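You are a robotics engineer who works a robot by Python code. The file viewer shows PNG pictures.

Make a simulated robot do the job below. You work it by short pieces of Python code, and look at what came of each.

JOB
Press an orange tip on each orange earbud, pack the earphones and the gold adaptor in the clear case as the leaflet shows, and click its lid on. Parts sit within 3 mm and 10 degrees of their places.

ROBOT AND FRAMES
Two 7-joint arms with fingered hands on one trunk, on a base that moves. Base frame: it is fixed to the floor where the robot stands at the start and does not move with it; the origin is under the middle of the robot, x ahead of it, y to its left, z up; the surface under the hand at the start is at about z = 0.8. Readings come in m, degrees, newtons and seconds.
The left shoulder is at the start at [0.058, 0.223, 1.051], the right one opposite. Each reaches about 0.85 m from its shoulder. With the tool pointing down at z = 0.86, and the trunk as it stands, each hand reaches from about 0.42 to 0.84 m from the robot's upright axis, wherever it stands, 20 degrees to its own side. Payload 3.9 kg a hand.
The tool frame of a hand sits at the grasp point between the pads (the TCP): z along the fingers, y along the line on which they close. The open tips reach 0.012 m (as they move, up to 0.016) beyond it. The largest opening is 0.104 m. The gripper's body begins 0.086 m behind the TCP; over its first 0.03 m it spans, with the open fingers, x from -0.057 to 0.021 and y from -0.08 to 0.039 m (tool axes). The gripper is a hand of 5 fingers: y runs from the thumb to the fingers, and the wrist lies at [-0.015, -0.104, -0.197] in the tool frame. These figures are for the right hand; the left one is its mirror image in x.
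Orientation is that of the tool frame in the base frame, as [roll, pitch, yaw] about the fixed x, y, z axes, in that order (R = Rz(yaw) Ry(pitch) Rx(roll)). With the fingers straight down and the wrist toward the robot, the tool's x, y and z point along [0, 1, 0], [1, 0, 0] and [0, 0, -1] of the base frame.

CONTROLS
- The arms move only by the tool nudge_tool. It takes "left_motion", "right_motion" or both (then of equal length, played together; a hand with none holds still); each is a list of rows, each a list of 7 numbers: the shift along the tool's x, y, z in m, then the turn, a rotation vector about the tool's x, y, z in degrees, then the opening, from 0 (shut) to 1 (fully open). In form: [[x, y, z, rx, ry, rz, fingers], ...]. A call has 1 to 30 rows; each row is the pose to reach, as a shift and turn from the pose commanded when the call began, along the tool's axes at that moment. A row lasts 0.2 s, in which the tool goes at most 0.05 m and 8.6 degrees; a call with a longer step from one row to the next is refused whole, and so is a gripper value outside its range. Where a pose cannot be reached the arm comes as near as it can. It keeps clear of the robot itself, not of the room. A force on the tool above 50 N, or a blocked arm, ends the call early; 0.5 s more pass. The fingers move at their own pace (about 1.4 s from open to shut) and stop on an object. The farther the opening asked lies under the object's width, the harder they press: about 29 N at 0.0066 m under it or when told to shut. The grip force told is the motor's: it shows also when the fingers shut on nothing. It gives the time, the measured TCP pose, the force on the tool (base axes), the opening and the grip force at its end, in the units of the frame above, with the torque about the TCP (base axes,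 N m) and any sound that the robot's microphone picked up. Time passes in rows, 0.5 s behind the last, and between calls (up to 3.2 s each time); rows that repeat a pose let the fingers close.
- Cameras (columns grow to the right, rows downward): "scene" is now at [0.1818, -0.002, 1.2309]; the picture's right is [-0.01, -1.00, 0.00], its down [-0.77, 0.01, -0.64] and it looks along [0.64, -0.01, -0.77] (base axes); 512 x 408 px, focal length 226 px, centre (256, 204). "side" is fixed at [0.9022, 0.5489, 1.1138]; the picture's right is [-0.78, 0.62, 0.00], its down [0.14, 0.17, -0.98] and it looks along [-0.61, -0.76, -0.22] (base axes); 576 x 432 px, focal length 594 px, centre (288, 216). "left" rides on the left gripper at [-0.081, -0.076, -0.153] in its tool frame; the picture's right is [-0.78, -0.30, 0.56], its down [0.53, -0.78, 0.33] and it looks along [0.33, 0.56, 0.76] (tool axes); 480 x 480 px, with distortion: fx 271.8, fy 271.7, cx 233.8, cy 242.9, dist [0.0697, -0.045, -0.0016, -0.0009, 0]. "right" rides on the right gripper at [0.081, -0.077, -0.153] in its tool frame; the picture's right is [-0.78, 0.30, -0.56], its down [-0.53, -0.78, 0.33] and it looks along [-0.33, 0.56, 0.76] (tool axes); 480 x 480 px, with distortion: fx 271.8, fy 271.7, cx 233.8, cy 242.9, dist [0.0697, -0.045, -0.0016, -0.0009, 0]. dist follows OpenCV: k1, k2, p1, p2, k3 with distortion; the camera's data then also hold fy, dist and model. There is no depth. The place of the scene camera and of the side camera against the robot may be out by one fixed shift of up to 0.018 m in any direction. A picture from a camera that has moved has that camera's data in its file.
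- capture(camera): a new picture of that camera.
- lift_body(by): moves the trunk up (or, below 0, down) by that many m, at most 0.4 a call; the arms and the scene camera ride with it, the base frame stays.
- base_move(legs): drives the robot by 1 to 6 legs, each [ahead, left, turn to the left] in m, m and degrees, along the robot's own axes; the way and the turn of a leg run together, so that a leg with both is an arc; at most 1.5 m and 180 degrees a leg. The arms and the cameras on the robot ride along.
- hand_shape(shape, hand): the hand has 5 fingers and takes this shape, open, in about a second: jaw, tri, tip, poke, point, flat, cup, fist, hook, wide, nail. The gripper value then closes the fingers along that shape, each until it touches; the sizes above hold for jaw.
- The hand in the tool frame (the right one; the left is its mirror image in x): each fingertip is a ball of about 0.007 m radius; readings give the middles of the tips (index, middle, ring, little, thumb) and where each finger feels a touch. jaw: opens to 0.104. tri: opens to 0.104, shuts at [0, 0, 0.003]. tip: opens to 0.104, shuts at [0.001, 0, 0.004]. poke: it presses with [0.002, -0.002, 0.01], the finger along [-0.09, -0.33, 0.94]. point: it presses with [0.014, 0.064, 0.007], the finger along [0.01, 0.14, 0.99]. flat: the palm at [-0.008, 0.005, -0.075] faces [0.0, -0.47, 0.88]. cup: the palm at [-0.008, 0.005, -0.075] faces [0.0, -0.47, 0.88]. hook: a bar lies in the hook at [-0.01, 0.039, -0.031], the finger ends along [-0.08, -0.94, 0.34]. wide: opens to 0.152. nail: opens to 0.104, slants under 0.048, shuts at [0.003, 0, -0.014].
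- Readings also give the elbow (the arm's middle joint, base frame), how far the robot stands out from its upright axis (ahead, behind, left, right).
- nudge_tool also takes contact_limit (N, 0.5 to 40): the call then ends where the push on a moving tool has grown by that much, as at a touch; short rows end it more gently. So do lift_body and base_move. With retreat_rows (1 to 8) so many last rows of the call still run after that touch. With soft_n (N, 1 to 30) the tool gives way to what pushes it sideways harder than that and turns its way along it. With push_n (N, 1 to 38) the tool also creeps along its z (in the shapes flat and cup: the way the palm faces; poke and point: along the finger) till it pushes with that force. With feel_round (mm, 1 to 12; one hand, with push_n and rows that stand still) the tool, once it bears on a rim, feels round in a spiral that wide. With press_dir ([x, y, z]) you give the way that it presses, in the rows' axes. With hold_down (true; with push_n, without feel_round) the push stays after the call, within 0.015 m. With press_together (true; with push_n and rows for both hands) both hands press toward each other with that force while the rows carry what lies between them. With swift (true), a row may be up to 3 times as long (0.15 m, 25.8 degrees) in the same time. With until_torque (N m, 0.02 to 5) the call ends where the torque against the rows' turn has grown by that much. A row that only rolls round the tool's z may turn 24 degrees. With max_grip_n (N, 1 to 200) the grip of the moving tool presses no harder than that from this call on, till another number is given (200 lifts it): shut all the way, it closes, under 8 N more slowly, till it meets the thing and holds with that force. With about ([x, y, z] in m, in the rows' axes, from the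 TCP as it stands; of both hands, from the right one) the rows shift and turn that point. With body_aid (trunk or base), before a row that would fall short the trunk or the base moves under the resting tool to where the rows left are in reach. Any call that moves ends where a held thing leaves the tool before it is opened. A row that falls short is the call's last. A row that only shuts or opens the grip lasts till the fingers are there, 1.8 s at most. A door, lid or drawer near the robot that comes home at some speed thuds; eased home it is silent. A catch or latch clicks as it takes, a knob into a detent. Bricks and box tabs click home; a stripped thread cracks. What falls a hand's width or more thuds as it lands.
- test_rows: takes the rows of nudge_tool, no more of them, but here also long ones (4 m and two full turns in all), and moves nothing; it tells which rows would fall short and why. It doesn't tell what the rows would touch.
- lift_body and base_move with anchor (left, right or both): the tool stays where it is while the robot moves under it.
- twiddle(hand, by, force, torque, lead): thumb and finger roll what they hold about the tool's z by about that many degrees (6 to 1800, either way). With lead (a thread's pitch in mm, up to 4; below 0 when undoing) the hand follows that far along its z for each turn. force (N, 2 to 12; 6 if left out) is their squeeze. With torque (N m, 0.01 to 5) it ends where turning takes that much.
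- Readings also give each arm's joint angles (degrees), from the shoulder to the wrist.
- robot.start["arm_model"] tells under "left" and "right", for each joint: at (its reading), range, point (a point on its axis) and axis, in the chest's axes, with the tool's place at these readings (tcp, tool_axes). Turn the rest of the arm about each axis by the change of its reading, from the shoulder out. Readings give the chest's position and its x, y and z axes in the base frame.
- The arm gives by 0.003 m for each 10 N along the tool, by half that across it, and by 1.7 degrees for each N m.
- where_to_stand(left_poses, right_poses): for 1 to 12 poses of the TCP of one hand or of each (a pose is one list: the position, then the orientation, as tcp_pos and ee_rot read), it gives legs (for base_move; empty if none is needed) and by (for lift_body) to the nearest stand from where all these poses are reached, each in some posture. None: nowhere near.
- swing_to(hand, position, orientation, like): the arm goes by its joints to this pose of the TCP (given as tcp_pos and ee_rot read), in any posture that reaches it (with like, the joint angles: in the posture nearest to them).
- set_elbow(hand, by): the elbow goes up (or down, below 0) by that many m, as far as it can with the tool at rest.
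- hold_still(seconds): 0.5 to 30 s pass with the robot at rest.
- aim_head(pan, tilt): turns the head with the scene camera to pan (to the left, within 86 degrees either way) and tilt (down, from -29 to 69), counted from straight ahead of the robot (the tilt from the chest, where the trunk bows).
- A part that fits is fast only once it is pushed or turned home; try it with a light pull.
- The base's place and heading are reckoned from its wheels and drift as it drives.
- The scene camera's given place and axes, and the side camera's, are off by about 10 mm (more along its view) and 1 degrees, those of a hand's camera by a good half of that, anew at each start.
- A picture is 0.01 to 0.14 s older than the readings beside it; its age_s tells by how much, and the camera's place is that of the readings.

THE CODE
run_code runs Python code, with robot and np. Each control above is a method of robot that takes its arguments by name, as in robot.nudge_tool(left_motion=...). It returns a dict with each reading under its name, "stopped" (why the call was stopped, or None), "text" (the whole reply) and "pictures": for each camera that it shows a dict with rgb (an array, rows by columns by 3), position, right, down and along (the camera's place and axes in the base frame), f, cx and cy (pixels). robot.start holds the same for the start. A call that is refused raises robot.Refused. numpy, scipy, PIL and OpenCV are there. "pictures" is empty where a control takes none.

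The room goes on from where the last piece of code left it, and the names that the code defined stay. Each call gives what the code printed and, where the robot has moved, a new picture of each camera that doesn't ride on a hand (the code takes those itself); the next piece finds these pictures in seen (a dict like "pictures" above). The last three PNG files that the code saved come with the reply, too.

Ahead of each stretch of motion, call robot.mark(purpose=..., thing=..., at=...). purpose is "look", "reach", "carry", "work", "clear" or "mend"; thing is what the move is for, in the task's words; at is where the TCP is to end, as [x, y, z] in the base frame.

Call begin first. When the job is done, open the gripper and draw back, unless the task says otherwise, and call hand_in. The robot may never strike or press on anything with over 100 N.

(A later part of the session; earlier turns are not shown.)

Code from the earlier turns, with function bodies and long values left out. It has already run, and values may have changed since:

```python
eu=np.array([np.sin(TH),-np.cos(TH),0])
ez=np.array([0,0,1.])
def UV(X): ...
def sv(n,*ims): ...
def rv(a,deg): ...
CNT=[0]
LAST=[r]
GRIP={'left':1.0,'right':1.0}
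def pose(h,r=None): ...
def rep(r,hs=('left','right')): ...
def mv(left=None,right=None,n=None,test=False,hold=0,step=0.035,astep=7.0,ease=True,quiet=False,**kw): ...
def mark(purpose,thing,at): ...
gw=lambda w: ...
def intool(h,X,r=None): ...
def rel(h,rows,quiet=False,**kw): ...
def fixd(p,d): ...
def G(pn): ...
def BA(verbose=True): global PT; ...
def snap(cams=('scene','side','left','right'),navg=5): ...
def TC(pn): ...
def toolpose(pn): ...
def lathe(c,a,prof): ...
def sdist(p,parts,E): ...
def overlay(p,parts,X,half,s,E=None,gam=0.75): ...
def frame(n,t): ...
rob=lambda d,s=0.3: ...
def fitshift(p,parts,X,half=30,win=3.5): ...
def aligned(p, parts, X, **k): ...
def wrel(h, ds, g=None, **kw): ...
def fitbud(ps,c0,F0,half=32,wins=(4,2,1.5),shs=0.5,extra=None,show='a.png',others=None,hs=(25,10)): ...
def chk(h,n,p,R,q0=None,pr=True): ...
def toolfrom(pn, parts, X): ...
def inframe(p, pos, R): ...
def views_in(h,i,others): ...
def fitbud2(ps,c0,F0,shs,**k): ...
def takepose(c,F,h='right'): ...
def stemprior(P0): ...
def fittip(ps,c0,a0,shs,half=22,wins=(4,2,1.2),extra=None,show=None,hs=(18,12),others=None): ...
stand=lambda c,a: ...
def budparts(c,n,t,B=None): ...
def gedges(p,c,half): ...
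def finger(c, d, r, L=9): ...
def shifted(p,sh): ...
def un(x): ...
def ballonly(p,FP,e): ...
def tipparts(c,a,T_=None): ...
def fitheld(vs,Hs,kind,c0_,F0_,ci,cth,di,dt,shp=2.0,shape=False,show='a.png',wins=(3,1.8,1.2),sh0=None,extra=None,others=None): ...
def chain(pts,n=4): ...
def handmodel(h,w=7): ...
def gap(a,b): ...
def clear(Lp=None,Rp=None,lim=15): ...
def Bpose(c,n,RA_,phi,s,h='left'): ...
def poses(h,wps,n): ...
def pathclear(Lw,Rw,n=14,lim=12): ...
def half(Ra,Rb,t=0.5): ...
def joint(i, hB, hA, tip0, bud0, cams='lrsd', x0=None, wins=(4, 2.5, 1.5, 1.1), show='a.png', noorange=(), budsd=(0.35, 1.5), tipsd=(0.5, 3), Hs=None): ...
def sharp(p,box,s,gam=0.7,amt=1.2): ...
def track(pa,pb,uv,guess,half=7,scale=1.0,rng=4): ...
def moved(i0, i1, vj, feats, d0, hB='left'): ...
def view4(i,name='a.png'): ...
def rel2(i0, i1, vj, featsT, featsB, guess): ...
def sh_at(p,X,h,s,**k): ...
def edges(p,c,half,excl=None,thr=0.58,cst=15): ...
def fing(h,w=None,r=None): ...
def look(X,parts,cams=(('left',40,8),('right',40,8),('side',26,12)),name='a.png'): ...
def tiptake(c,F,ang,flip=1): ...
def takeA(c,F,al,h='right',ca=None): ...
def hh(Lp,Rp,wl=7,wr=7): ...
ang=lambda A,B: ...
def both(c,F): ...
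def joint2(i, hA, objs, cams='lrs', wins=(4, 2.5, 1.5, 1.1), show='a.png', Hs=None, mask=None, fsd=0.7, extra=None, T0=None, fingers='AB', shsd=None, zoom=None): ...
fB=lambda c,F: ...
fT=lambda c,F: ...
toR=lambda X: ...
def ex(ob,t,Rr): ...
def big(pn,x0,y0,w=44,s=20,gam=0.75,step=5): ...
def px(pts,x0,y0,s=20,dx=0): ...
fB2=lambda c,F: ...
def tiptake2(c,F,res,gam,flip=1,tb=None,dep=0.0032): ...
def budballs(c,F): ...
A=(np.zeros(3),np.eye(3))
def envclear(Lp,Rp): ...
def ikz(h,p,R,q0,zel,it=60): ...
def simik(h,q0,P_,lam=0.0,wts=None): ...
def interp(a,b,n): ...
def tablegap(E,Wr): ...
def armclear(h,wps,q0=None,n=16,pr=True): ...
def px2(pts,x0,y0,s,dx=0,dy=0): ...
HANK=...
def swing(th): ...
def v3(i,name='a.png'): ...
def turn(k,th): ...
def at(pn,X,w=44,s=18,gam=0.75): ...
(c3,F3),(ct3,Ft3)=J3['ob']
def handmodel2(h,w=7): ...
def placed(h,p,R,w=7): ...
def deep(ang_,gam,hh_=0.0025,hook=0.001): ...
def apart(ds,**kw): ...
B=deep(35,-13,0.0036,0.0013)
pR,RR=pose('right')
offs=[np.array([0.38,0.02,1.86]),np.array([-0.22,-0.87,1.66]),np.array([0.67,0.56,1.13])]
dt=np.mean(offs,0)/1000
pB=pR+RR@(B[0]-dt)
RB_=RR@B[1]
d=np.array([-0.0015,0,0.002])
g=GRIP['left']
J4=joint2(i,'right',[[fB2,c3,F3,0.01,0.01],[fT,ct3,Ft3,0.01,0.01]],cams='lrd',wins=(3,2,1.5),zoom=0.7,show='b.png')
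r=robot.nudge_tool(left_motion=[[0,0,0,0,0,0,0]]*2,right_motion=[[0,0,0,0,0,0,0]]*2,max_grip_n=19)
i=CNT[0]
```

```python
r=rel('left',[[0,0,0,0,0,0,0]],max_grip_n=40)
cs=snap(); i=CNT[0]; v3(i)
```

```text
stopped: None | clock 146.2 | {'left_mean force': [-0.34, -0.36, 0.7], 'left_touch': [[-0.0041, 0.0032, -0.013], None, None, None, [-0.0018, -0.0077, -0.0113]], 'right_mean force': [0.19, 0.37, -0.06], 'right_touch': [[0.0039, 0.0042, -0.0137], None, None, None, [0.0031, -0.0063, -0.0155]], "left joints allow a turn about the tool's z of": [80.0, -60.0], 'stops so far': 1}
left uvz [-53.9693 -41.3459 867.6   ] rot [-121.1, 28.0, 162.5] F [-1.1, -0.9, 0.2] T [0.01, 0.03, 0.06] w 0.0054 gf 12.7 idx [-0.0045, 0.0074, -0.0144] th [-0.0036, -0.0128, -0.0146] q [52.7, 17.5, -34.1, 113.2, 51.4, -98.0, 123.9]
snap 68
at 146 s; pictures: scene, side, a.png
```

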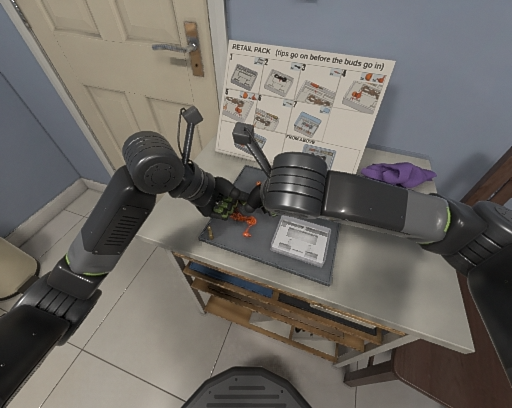

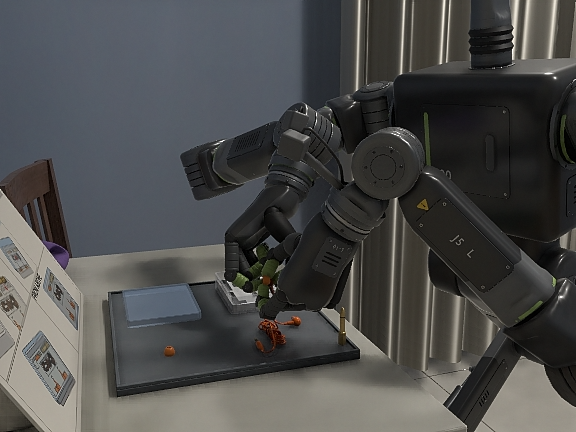

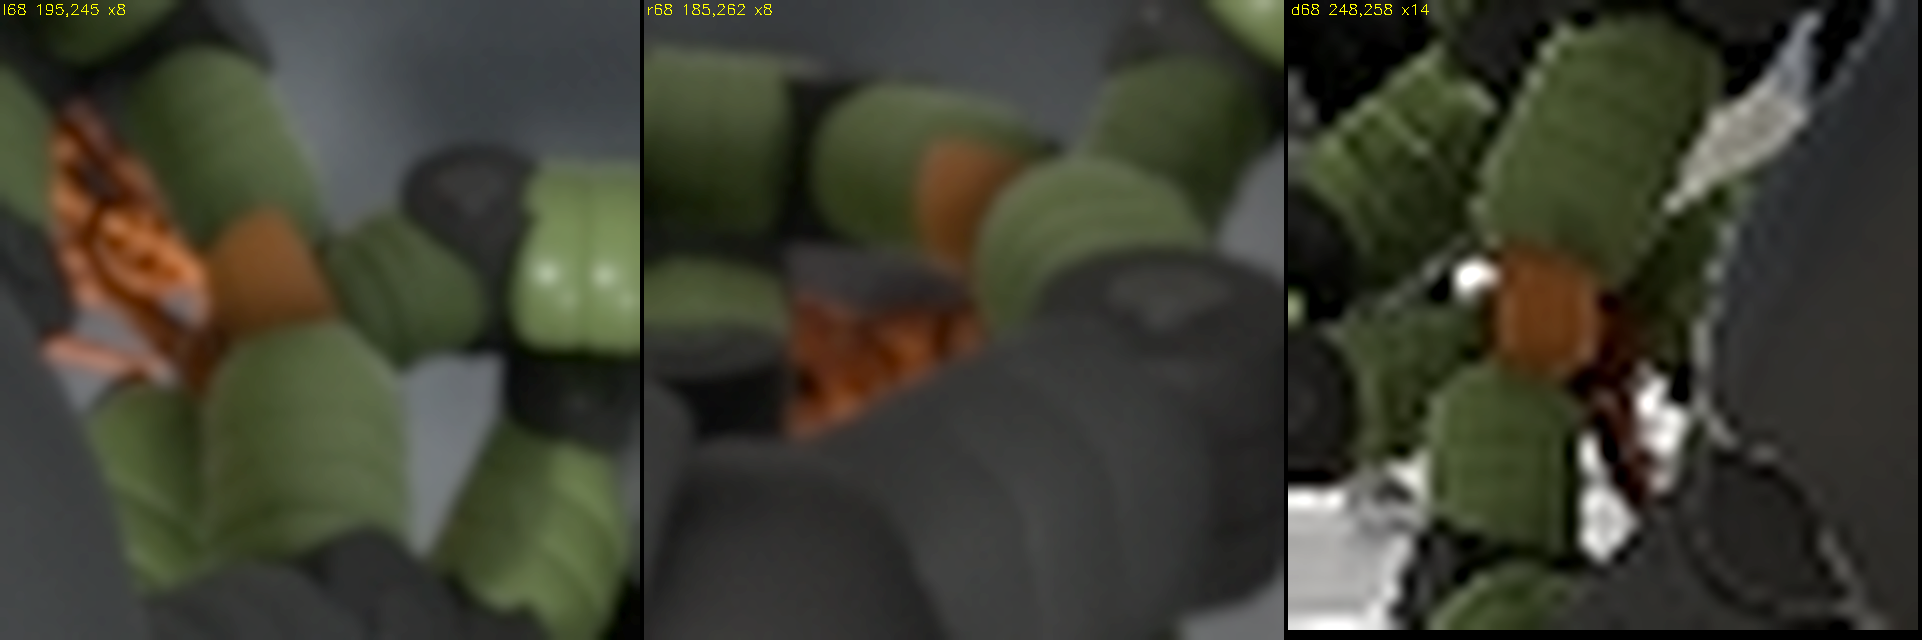

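```python
r=rel('left',[[0,0,0,0,0,0,gw(0.0105)],[0,0,0,0,0,0,0],[0,0,0,0,0,0,0]],max_grip_n=6)
cs=snap(); i=CNT[0]; v3(i)
```

```text
stopped: None | clock 147.7 | {'left_mean force': [-0.3, 0.1, 0.22], 'left_touch': [[-0.0036, 0.0042, -0.012], None, None, None, [-0.0023, -0.0082, -0.014]], 'right_mean force': [0.46, 0.11, -0.16], 'right_touch': [[0.0046, 0.0053, -0.0136], None, None, None, [0.0031, -0.0061, -0.0144]], "left joints allow a turn about the tool's z of": [80.0, -60.0], 'stops so far': 1}
left uvz [-54.0628 -41.3813 867.5   ] rot [-121.1, 28.0, 162.5] F [-0.6, -0.4, 0.3] T [-0.02, -0.01, -0.01] w 0.0071 gf 3.4 idx [-0.0052, 0.0078, -0.0141] th [-0.003, -0.0138, -0.0156] q [52.7, 17.5, -34.1, 113.2, 51.4, -98.0, 123.8]
snap 69
at 148 s; pictures: scene, side, a.png
```

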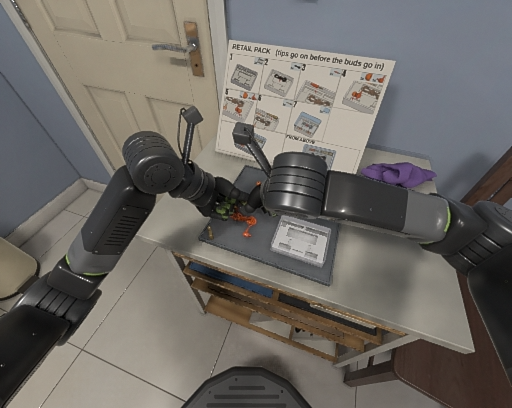

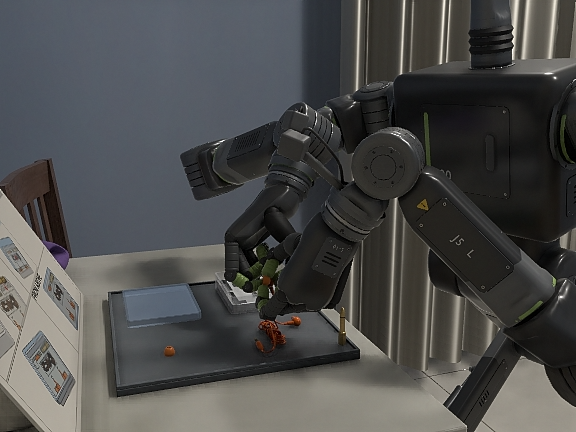

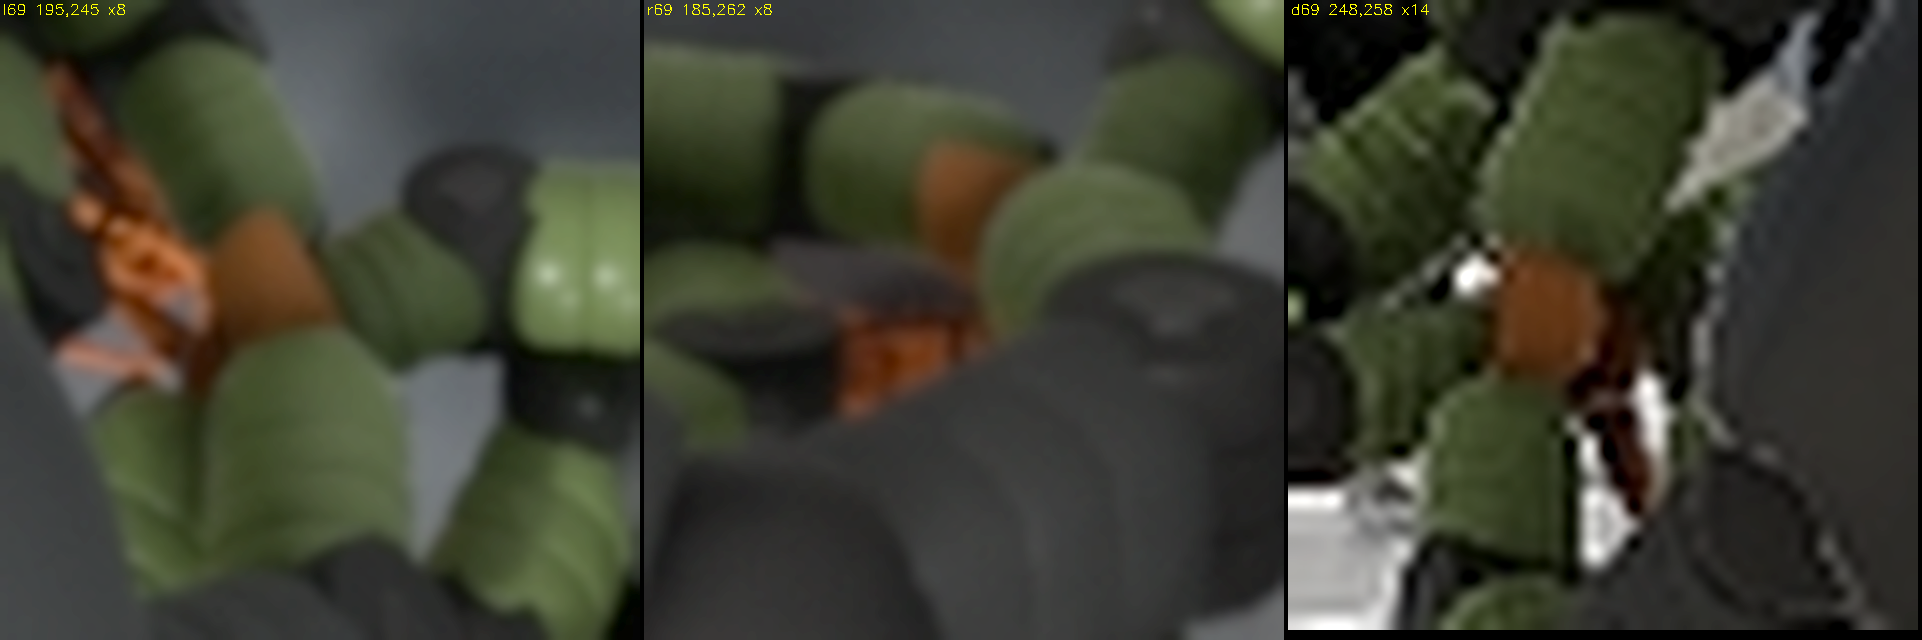

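```python
g=gw(0.0105)
r=rel('left',[[0,0,0,0,0,0,g],[0,0,0.0012,0,0,0,g],[0,0,0.0016,0,0,0,0],[0,0,0.002,0,0,0,0],[0,0,0.0024,0,0,0,0],[0,0,0.0024,0,0,0,0]],max_grip_n=8)
cs=snap(); i=CNT[0]; v3(i)
```

```text
stopped: None | clock 149.4 | {'left_touch': [[-0.0029, 0.004, -0.0108], None, None, None, [-0.0011, -0.008, -0.0131]], 'right_touch': [[0.0034, 0.0049, -0.0126], None, None, None, [0.003, -0.0053, -0.0143]], "left joints allow a turn about the tool's z of": [80.0, -60.0], 'stops so far': 1}
left uvz [-51.826  -41.9257 865.9   ] rot [-121.2, 28.1, 162.5] F [0.2, 2.0, 2.8] T [-0.01, 0.02, 0.03] w 0.0071 gf 8.4 idx [-0.0052, 0.0078, -0.0141] th [-0.0029, -0.0129, -0.0155] q [52.7, 17.3, -34.3, 113.1, 51.2, -97.8, 123.8]
snap 70
at 149 s; pictures: scene, side, a.png
```

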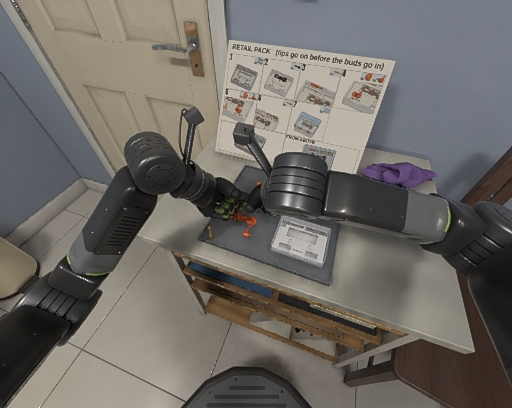

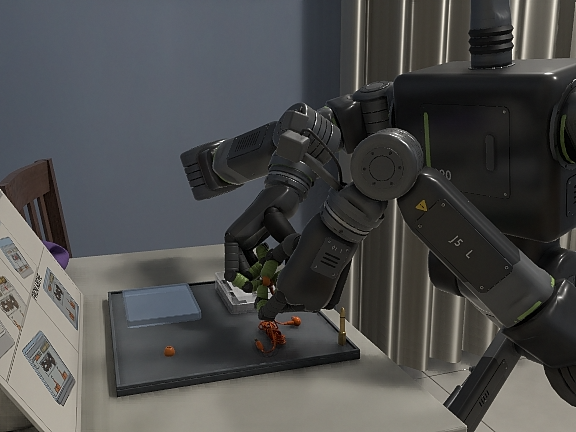

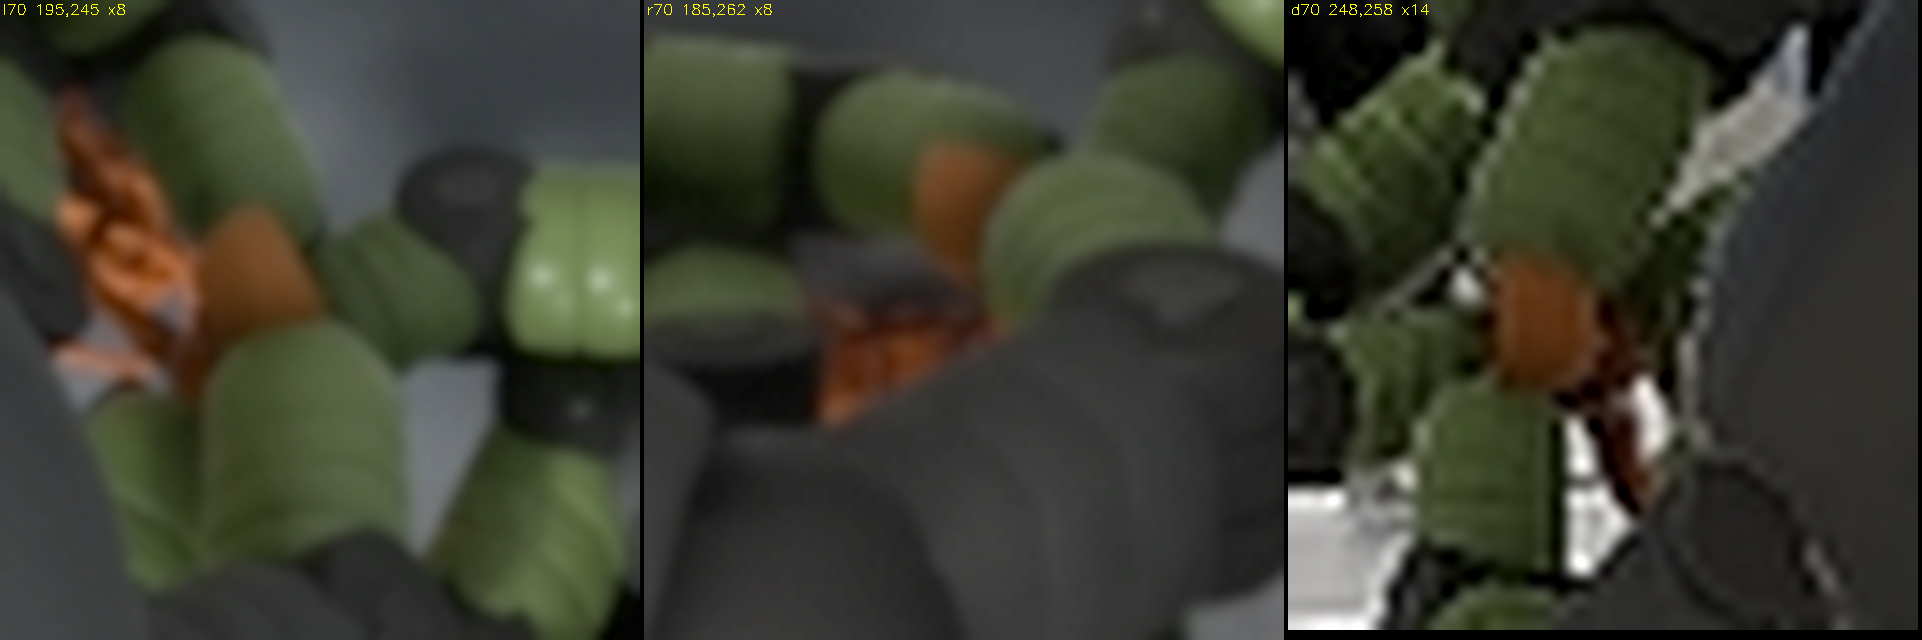

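```python
dR=np.array([0.975,0.2,-0.03]); dR/=np.linalg.norm(dR); dL=J4['R'].T@dR
pL,RL=pose('left'); mark('mend','orange tip',pL+RL@dL*0.016)
r=apart((0,),max_grip_n=25)
if r['left_grasp_force']>20 and not r['stopped']:
    r=apart((3,8,13,17))
    Fp=np.linalg.norm(np.array(r['left_wrist_force'])-r['right_wrist_force'])/2; print('pull',Fp)
    if Fp<5: r=apart((0,),max_grip_n=8)
cs=snap(); i=CNT[0]; v3(i)
```

```text
stopped: None | clock 150.1 | {'left_mean force': [0.01, 1.49, 1.42], 'left_touch': [[-0.0033, 0.0027, -0.0137], None, None, None, [-0.0031, -0.0072, -0.0151]], 'right_mean force': [-0.11, -1.39, 0.2], 'right_touch': [[0.0047, 0.0058, -0.0127], None, None, None, [0.0033, -0.0066, -0.0149]], "left joints allow a turn about the tool's z of": [80.0, -60.0], "right joints allow a turn about the tool's z of": [260.0, -190.0], 'stops so far': 1}
left uvz [-51.3458 -42.065  865.8   ] rot [-121.1, 28.0, 162.6] F [0.8, 1.5, 1.8] T [0.03, 0.02, 0.03] w 0.0059 gf 19.6 idx [-0.004, 0.007, -0.0157] th [-0.0039, -0.0114, -0.0164] q [52.6, 17.3, -34.3, 113.1, 51.1, -97.8, 123.9]
right uvz [-64.4602 -53.7553 859.    ] rot [-161.4, -31.4, 46.9] F [0.7, -0.9, 0.5] T [0.03, 0.01, -0.05] w 0.0052 gf 25.2 idx [0.0045, 0.0094, -0.0136] th [0.0029, -0.0117, -0.0146] q [79.8, 28.0, -71.3, 120.7, -135.4, 94.2, -49.7]
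snap 71
at 150 s; pictures: scene, side, a.png
```

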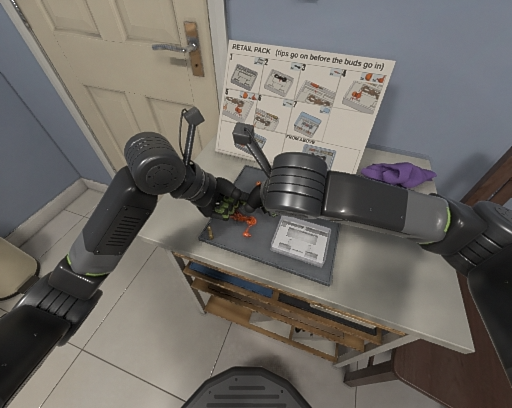

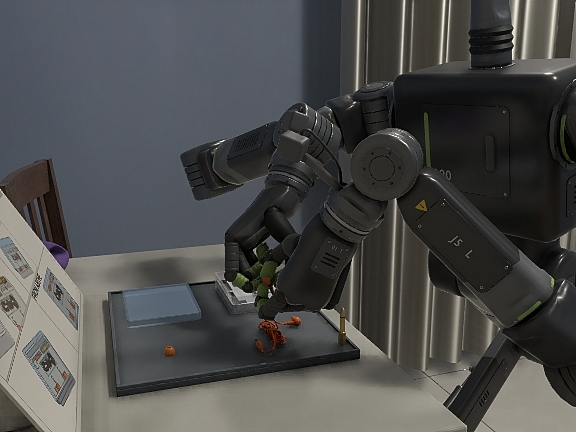

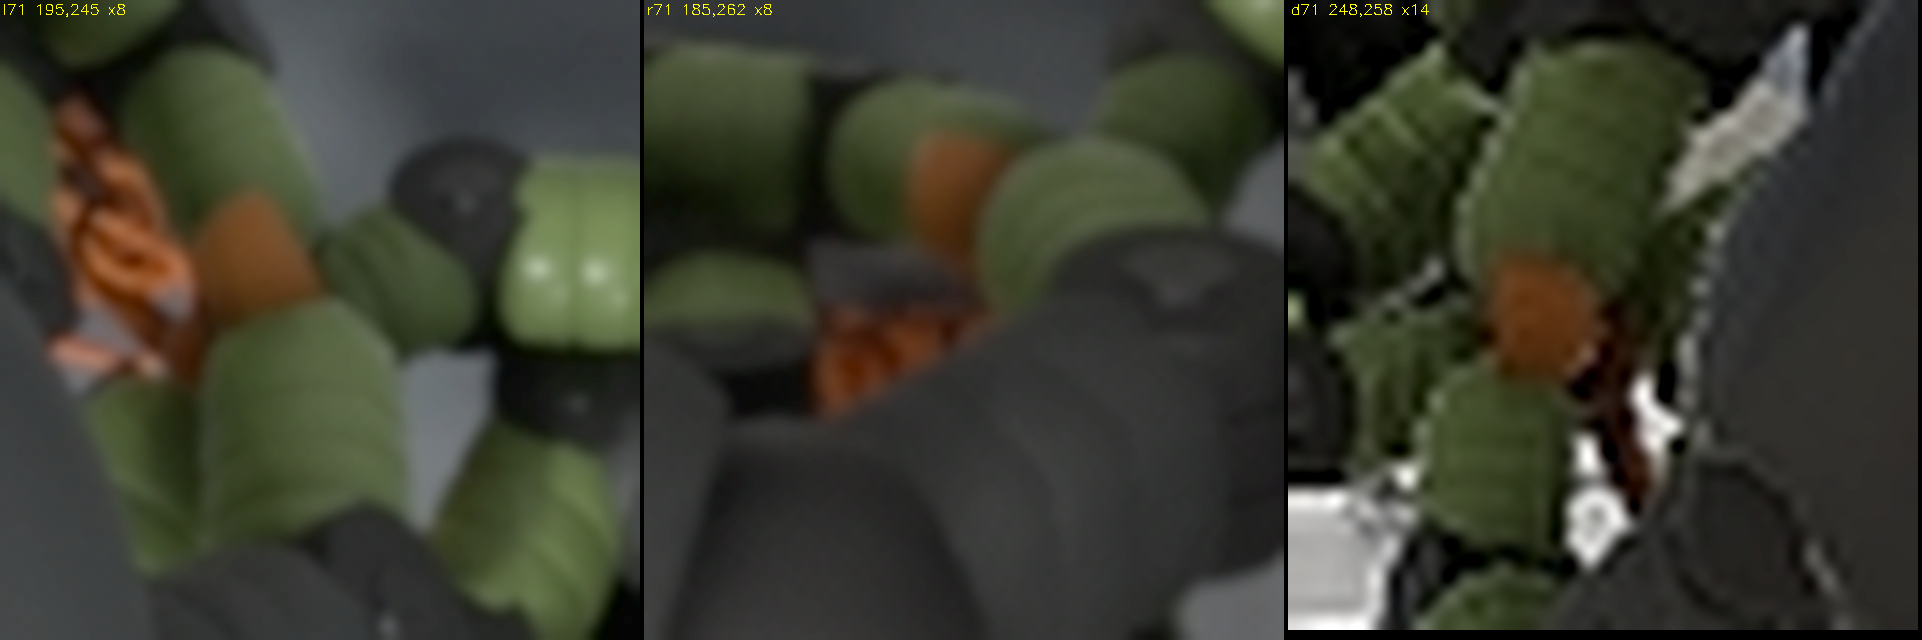

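```python
r=apart((3,8,13,17),max_grip_n=28)
Fp=np.linalg.norm(np.array(r['left_wrist_force'])-r['right_wrist_force'])/2; print('pull',Fp)
if Fp<5: r=apart((0,),max_grip_n=8)
cs=snap(); i=CNT[0]; v3(i)
```

```text
stopped: stopped in row 4 (left hand): the held thing left the tool; the commanded pose is now the measured one | clock 151.7 | {'right_touch': [[0.0044, 0.0044, -0.0134], None, None, None, [0.0044, -0.0066, -0.016]], "left joints allow a turn about the tool's z of": [80.0, -60.0], "right joints allow a turn about the tool's z of": [260.0, -190.0], 'stops so far': 1, 'stopped in row 4 (left hand)': 'the held thing left the tool; the commanded pose is now the measured one'}
left uvz [-62.7197 -33.7485 875.3   ] rot [-121.1, 28.1, 162.6] F [0.0, 0.3, -0.7] T [-0.01, 0.02, 0.03] w 0.0 gf 27.9 idx [-0.0055, 0.0034, -0.0147] th [-0.0019, -0.0057, -0.0149] q [54.3, 17.5, -33.1, 110.9, 52.6, -98.1, 122.4]
right uvz [-50.7123 -61.2816 851.9   ] rot [-161.5, -31.6, 47.0] F [-0.2, 0.4, -0.9] T [0.03, 0.01, 0.01] w 0.0045 gf 27.7 idx [0.0045, 0.0094, -0.0136] th [0.004, -0.0098, -0.016] q [78.6, 29.7, -71.8, 123.7, -136.2, 94.4, -48.6]
pull 0.15000000000000002
stopped: None | clock 152.4 | {'left_mean force': [0.14, 0.14, -0.16], 'right_mean force': [0.29, 0.09, 0.05], 'right_touch': [[0.0025, 0.0049, -0.0144], None, None, None, [0.0027, -0.0065, -0.0146]], "left joints allow a turn about the tool's z of": [80.0, -60.0], "right joints allow a turn about the tool's z of": [260.0, -190.0], 'stops so far': 1}
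left uvz [-62.5554 -33.9002 875.3   ] rot [-121.1, 28.1, 162.6] F [0.5, -0.4, -0.1] T [0.01, 0.02, 0.03] w 0.0 gf 10.9 idx [-0.0044, 0.0031, -0.0138] th [-0.0006, -0.0054, -0.0147] q [54.3, 17.5, -33.1, 111.0, 52.6, -98.1, 122.4]
right uvz [-50.7476 -61.1881 852.    ] rot [-161.5, -31.6, 47.0] F [0.0, 0.1, -0.6] T [0.0, -0.01, 0.01] w 0.0046 gf 10.4 idx [0.004, 0.0092, -0.0123] th [0.0026, -0.0106, -0.0146] q [78.6, 29.7, -71.8, 123.7, -136.2, 94.4, -48.6]
snap 72
at 153 s; pictures: scene, side, a.png
```

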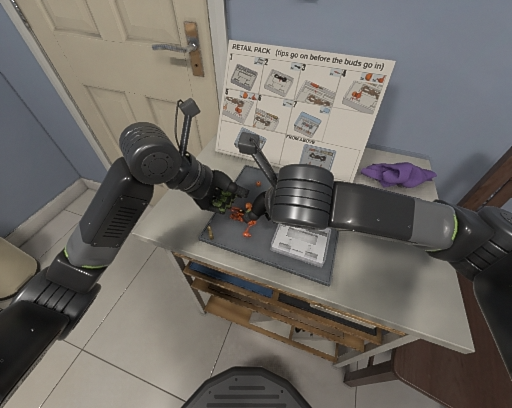

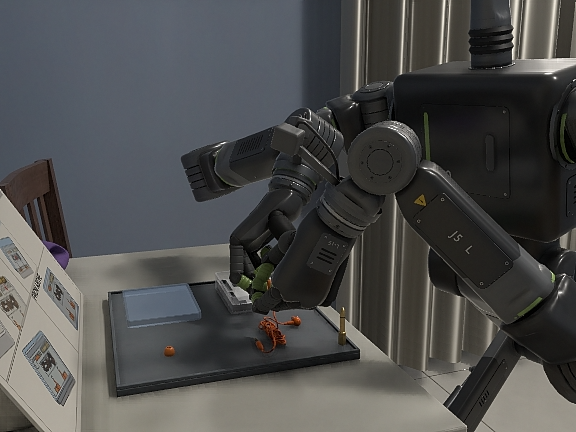

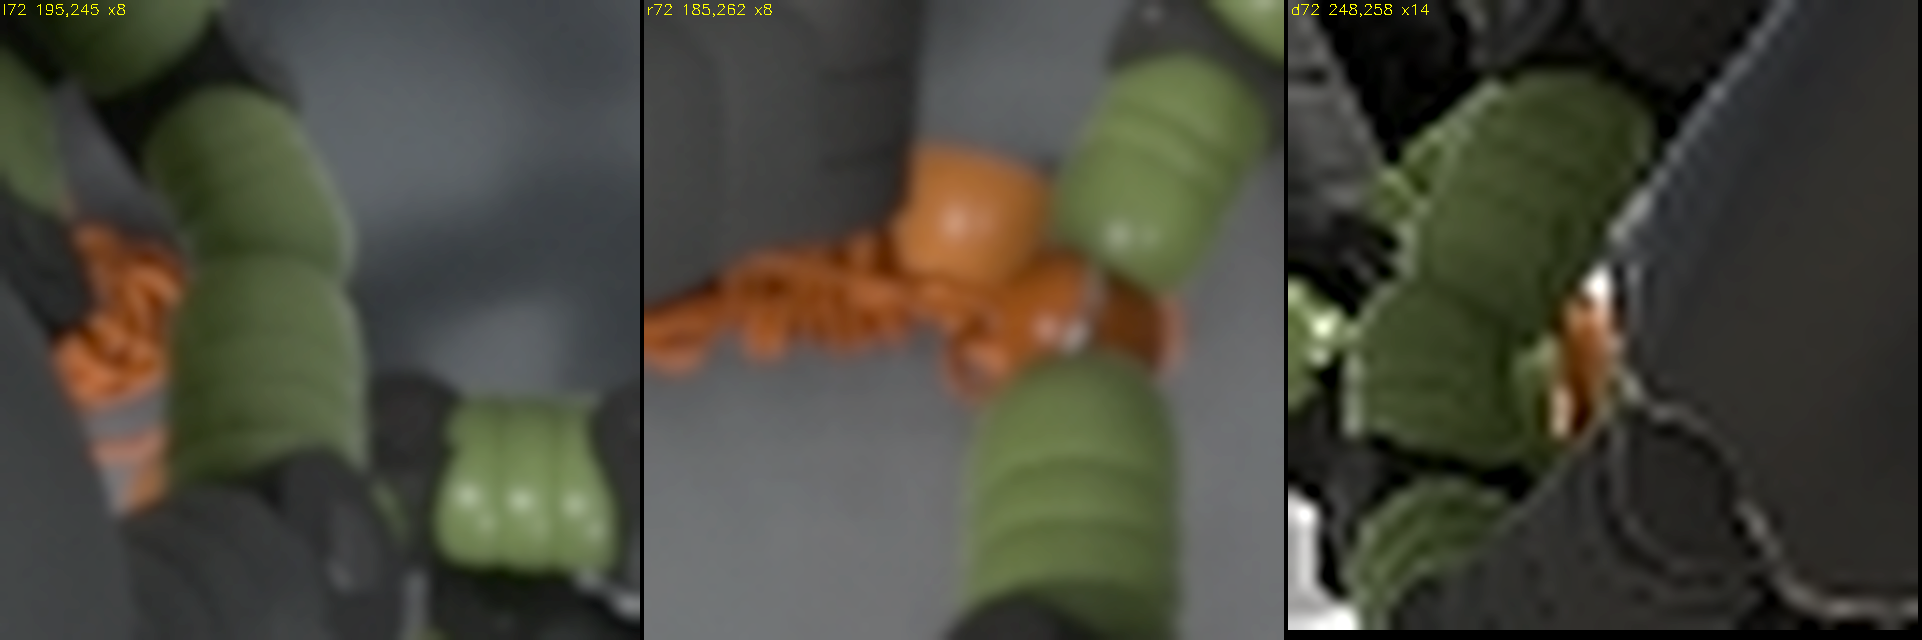

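```python
def deep2(ang_,gam,hh_,zc,c=None):
    a=Ft3[:,0]; n=F3[:,0]; y=np.cross(a,n); y/=np.linalg.norm(y); y=rv(a,gam)@y; m=np.cross(y,a); m*=np.sign(m@n)
    res=np.radians(105-ang_); z=-(a*np.cos(res)+m*np.sin(res)); R=np.array([np.cross(y,z),y,z]).T
    return ct3+a*hh_-R@np.array([-0.003,-0.0018,zc]),R
a3=Ft3[:,0]; crs=np.cross(a3,F3[:,0]); crs/=np.linalg.norm(crs); print('cross',crs)
pin=np.array([0.0035,-0.0012,-0.014]); ax0=ct3+a3*0.007
def swung(phi):
    Rq=rv(a3,phi); return ax0+Rq@(pin-ax0)-pin,ax0+Rq@(c3-ax0),Rq@F3
print(swung(20)[0]@crs)
for an in (35,55,70):
  for zc in (-0.0143,-0.0105):
    for gam in (0,12,25):
        B=deep2(an,gam,0.004,zc); M=placed('left',*B,7); s=''
        for phi in (0,15,30,45):
            ph=phi*-np.sign(swung(20)[0]@crs); d,cc,FF=swung(ph)
            g1=hh(B,(d,np.eye(3)),7,6)[0]; g2=min(gap(M[k],budballs(cc,FF)) for k in ('index','thumb','inail','tnail'))
            s+=' | %4.1f %-14s bud %4.1f'%(g1[0],g1[1],g2)
        print(an,zc,gam,s)
X=pose('right')[0]+pose('right')[1]@np.array([0.012,0,-0.014])
sv('a.png',big('r64',205,273,44,18),big('r72',205,273,44,18))
```

```text
cross [-0.0666  0.5021  0.8623]
-0.003667226065675376
35 -0.0143 0  | -0.5 Linail-Rindex  bud  2.2 | -0.5 Linail-Rinail  bud -0.0 | -0.5 Lthumb-Rthumb  bud -1.9 | -2.7 Ltnail-Rindex  bud -3.0
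35 -0.0143 12  | -2.1 Linail-Rindex  bud  0.7 | -1.3 Linail-Rindex  bud  1.7 | -1.1 Linail-Rinail  bud -0.4 | -0.9 Ltnail-Rindex  bud -2.2
35 -0.0143 25  | -4.2 Lindex-Rinail  bud -0.8 | -3.3 Linail-Rindex  bud  1.0 | -2.4 Lindex-Rinail  bud  1.4 | -1.7 Linail-Rindex  bud -0.7
35 -0.0105 0  |  2.2 Linail-Rinail  bud  3.2 |  2.4 Linail-Rinail  bud  1.5 |  1.0 Lthumb-Rthumb  bud -0.3 | -0.6 Lthumb-Rthumb  bud -2.1
35 -0.0105 12  |  0.5 Linail-Rinail  bud  1.8 |  0.7 Linail-Rinail  bud  3.0 |  1.7 Linail-Rinail  bud  1.2 |  1.7 Lthumb-Rthumb  bud -0.7
35 -0.0105 25  | -1.3 Linail-Rinail  bud  0.3 | -1.0 Linail-Rinail  bud  2.0 |  0.3 Linail-Rinail  bud  2.7 |  0.3 Linail-Rinail  bud  0.9
55 -0.0143 0  | -1.3 Linail-Rindex  bud  2.0 | -0.5 Linail-Rinail  bud  0.6 | -1.1 Lthumb-Rthumb  bud -1.2 | -3.3 Ltnail-Rindex  bud -3.5
55 -0.0143 12  | -3.1 Linail-Rindex  bud  1.4 | -2.1 Linail-Rindex  bud  1.8 | -0.7 Linail-Rindex  bud  0.3 | -1.4 Ltnail-Rindex  bud -1.6
55 -0.0143 25  | -4.9 Linail-Rindex  bud -0.1 | -4.2 Linail-Rindex  bud  1.6 | -3.0 Linail-Rindex  bud  1.6 | -1.6 Linail-Rindex  bud  0.0
55 -0.0105 0  |  1.4 Lthumb-Rthumb  bud  3.2 |  0.7 Lthumb-Rthumb  bud  1.6 | -0.9 Lthumb-Rthumb  bud -0.2 | -2.5 Lthumb-Rthumb  bud -1.7
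55 -0.0105 12  |  0.3 Linail-Rinail  bud  2.3 |  0.3 Linail-Rinail  bud  3.0 |  0.8 Linail-Rinail  bud  1.2 | -0.1 Lthumb-Rthumb  bud -0.5
55 -0.0105 25  | -1.3 Lindex-Rinail  bud  0.9 | -0.8 Linail-Rinail  bud  2.5 | -0.6 Linail-Rinail  bud  2.7 |  0.8 Linail-Rinail  bud  1.0
70 -0.0143 0  | -0.7 Linail-Rindex  bud  1.9 | -0.5 Lthumb-Rthumb  bud  0.4 | -1.4 Lthumb-Rthumb  bud -1.5 | -3.7 Ltnail-Rindex  bud -3.8
70 -0.0143 12  | -2.5 Linail-Rindex  bud  1.5 | -1.6 Linail-Rindex  bud  1.6 | -1.1 Linail-Rindex  bud  0.0 | -1.6 Ltnail-Rindex  bud -1.9
70 -0.0143 25  | -4.3 Linail-Rindex  bud -0.1 | -3.6 Linail-Rindex  bud  1.7 | -3.0 Linail-Rindex  bud  1.5 | -2.2 Linail-Rindex  bud -0.2
70 -0.0105 0  |  0.1 Lthumb-Rthumb  bud  2.6 | -0.7 Lthumb-Rthumb  bud  1.4 | -2.3 Lthumb-Rthumb  bud -0.5 | -3.9 Lthumb-Rthumb  bud -2.8
70 -0.0105 12  | -0.1 Linail-Rindex  bud  1.9 |  0.3 Linail-Rinail  bud  2.4 |  0.1 Lthumb-Rthumb  bud  1.0 | -1.5 Lthumb-Rthumb  bud -0.9
70 -0.0105 25  | -1.9 Lindex-Rinail  bud  0.4 | -1.2 Linail-Rindex  bud  2.1 | -0.5 Linail-Rinail  bud  2.2 |  0.5 Linail-Rinail  bud  0.8
at 153 s; pictures: a.png
```

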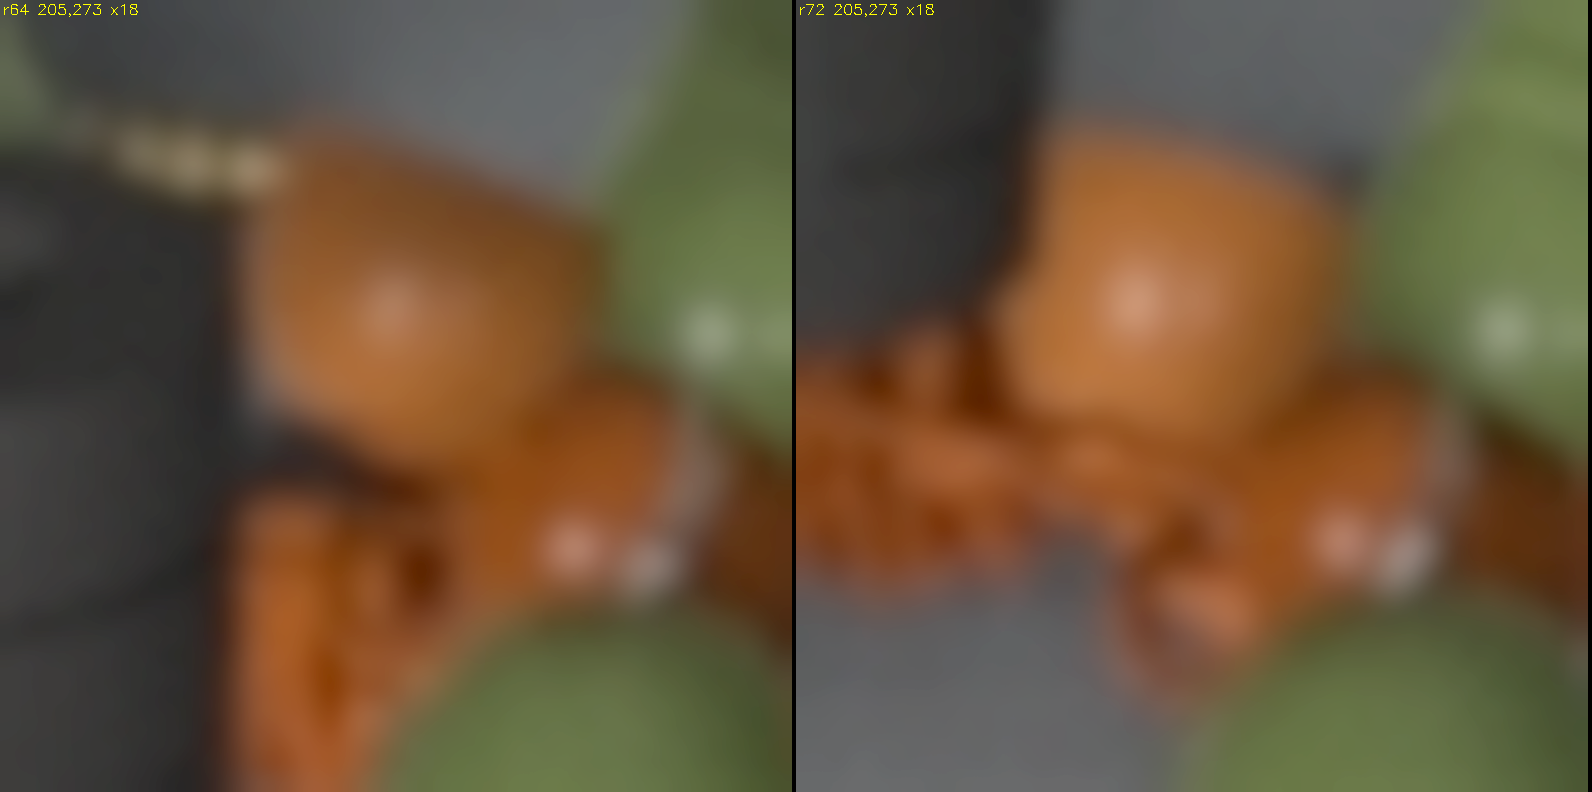

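```python
c3=c3+[0.0013,0,0]; ct3=ct3+[0.0017,0.0003,0]
B=deep2(40,4,0.004,-0.0128); print([(float(a),b) for a,b in hh(B,A,7,6)],[(float(a),b) for a,b in hh(B,A,16,6)])
pR,RR=pose('right'); pL,RL=pose('left')
dt=np.array([-0.5,0.2,1.0])/1000
pB=pR+RR@(B[0]-dt); RB_=RR@B[1]; M=placed('left',pB,RB_,16)
print('env',envclear((pB,RB_),(pR,RR)),'hank',min(gap(v,HANK) for v in M.values()),UV(pB)*1000,UV(pL)*1000)
up=ez*0.008-eu*0.008
Lw=[(pB+up*0.7-RB_[:,2]*0.016,half(RL,RB_,0.8),gw(0.016)),(pB+up-RB_[:,2]*0.008,RB_,gw(0.017)),(pB+up,RB_,gw(0.017))]; Rw=[(pR+up,RR,0)]
M=placed('left',pB+up,RB_,16); print('hank',min(gap(v,HANK) for v in M.values()))
print([float(min(hh((a[0]+RR@dt,a[1]),b,16,6))[0]) for a,b in zip(poses('left',Lw,8),poses('right',Rw,8))]); armclear('left',Lw)
mark('mend','orange tip',pB+up)
r=mv(Lw,Rw,step=0.012,contact_limit=3.0)
cs=snap(); i=CNT[0]; v3(i)
J4=joint2(i,'right',[[fB2,c3,F3,0.01,0.01],[fT,ct3,Ft3,0.7,4]],cams='lrd',wins=(3,2,1.5),zoom=0.7,show='b.png')
print('to go (left tool):',(B[0]+J4['ob'][1][0]-ct3-J4['t'])@J4['R']*1000)
```

```text
[(1.1, 'Linail-Rindex'), (1.4, 'Linail-Rinail'), (2.6, 'Lindex-Rinail')] [(2.0, 'Linail-Rinail'), (3.0, 'Linail-Rindex'), (4.0, 'Lindex-Rinail')]
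env 2 hank 1.9535984765886165 [-43.4304 -50.9765 867.4794] [-62.5554 -33.9002 875.3   ]
hank 9.172225614002814
[23.2, 22.0, 19.3, 16.2, 13.4, 10.9, 8.9, 2.0]
left forearm-table min 80 (row 15) end 80 | margin min 17 end 23 | elbow z end 0.805 [ 45.  17. -25. 111.  63. -92. 122.]
stopped: None | clock 155.0 | {'right_touch': [[0.0025, 0.0052, -0.0138], None, None, None, [0.0029, -0.0063, -0.0134]], "left joints allow a turn about the tool's z of": [80.0, -70.0], "right joints allow a turn about the tool's z of": [260.0, -190.0], 'stops so far': 1}
left uvz [-52.2037 -49.9791 873.3   ] rot [-102.1, 24.0, 170.3] F [-1.2, -0.7, 0.8] T [0.01, 0.0, -0.05] w 0.017 gf 0.1 idx [-0.0033, 0.0158, -0.0141] th [-0.0024, -0.016, -0.0149] q [45.1, 17.0, -24.7, 111.2, 62.6, -91.7, 121.7]
right uvz [-59.0442 -61.8643 859.9   ] rot [-161.5, -31.6, 47.0] F [0.6, 0.2, 0.0] T [0.0, 0.0, 0.02] w 0.0058 gf 8.1 idx [0.0042, 0.0082, -0.0144] th [0.003, -0.0124, -0.0154] q [79.7, 28.1, -71.4, 122.5, -135.3, 95.3, -48.5]
snap 73
dt [ 0.72 -0.02  1.43] A fingers [[4.3, 8.7, -14.4], [3.1, -12.2, -15.2]] B fingers [[-3.7, 16.0, -13.9], [-2.6, -16.3, -14.7]] shifts [-0.2 -0.  -0.1  0.1 -0.2 -0.2]
  in right [  1.2  -1.4 -12.9] [0.998 0.049 0.049] [-0.05  0.01  1.  ] | in left [ 9.9 -0.9 -3.8] [-0.656 -0.068 -0.752] [ 0.34  0.86 -0.38]
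  in right [ 18.    5.1 -14.2] [-0.283 -0.852  0.441] [ 0.96 -0.25  0.12] | in left [ -5.7  -0.9 -12.7] [ 0.918 -0.022 -0.397] [-0.4  -0.15 -0.91]
to go (left tool): [ 0.9195  0.8617 -1.6185]
at 155 s; pictures: scene, side, a.png, b.png
```

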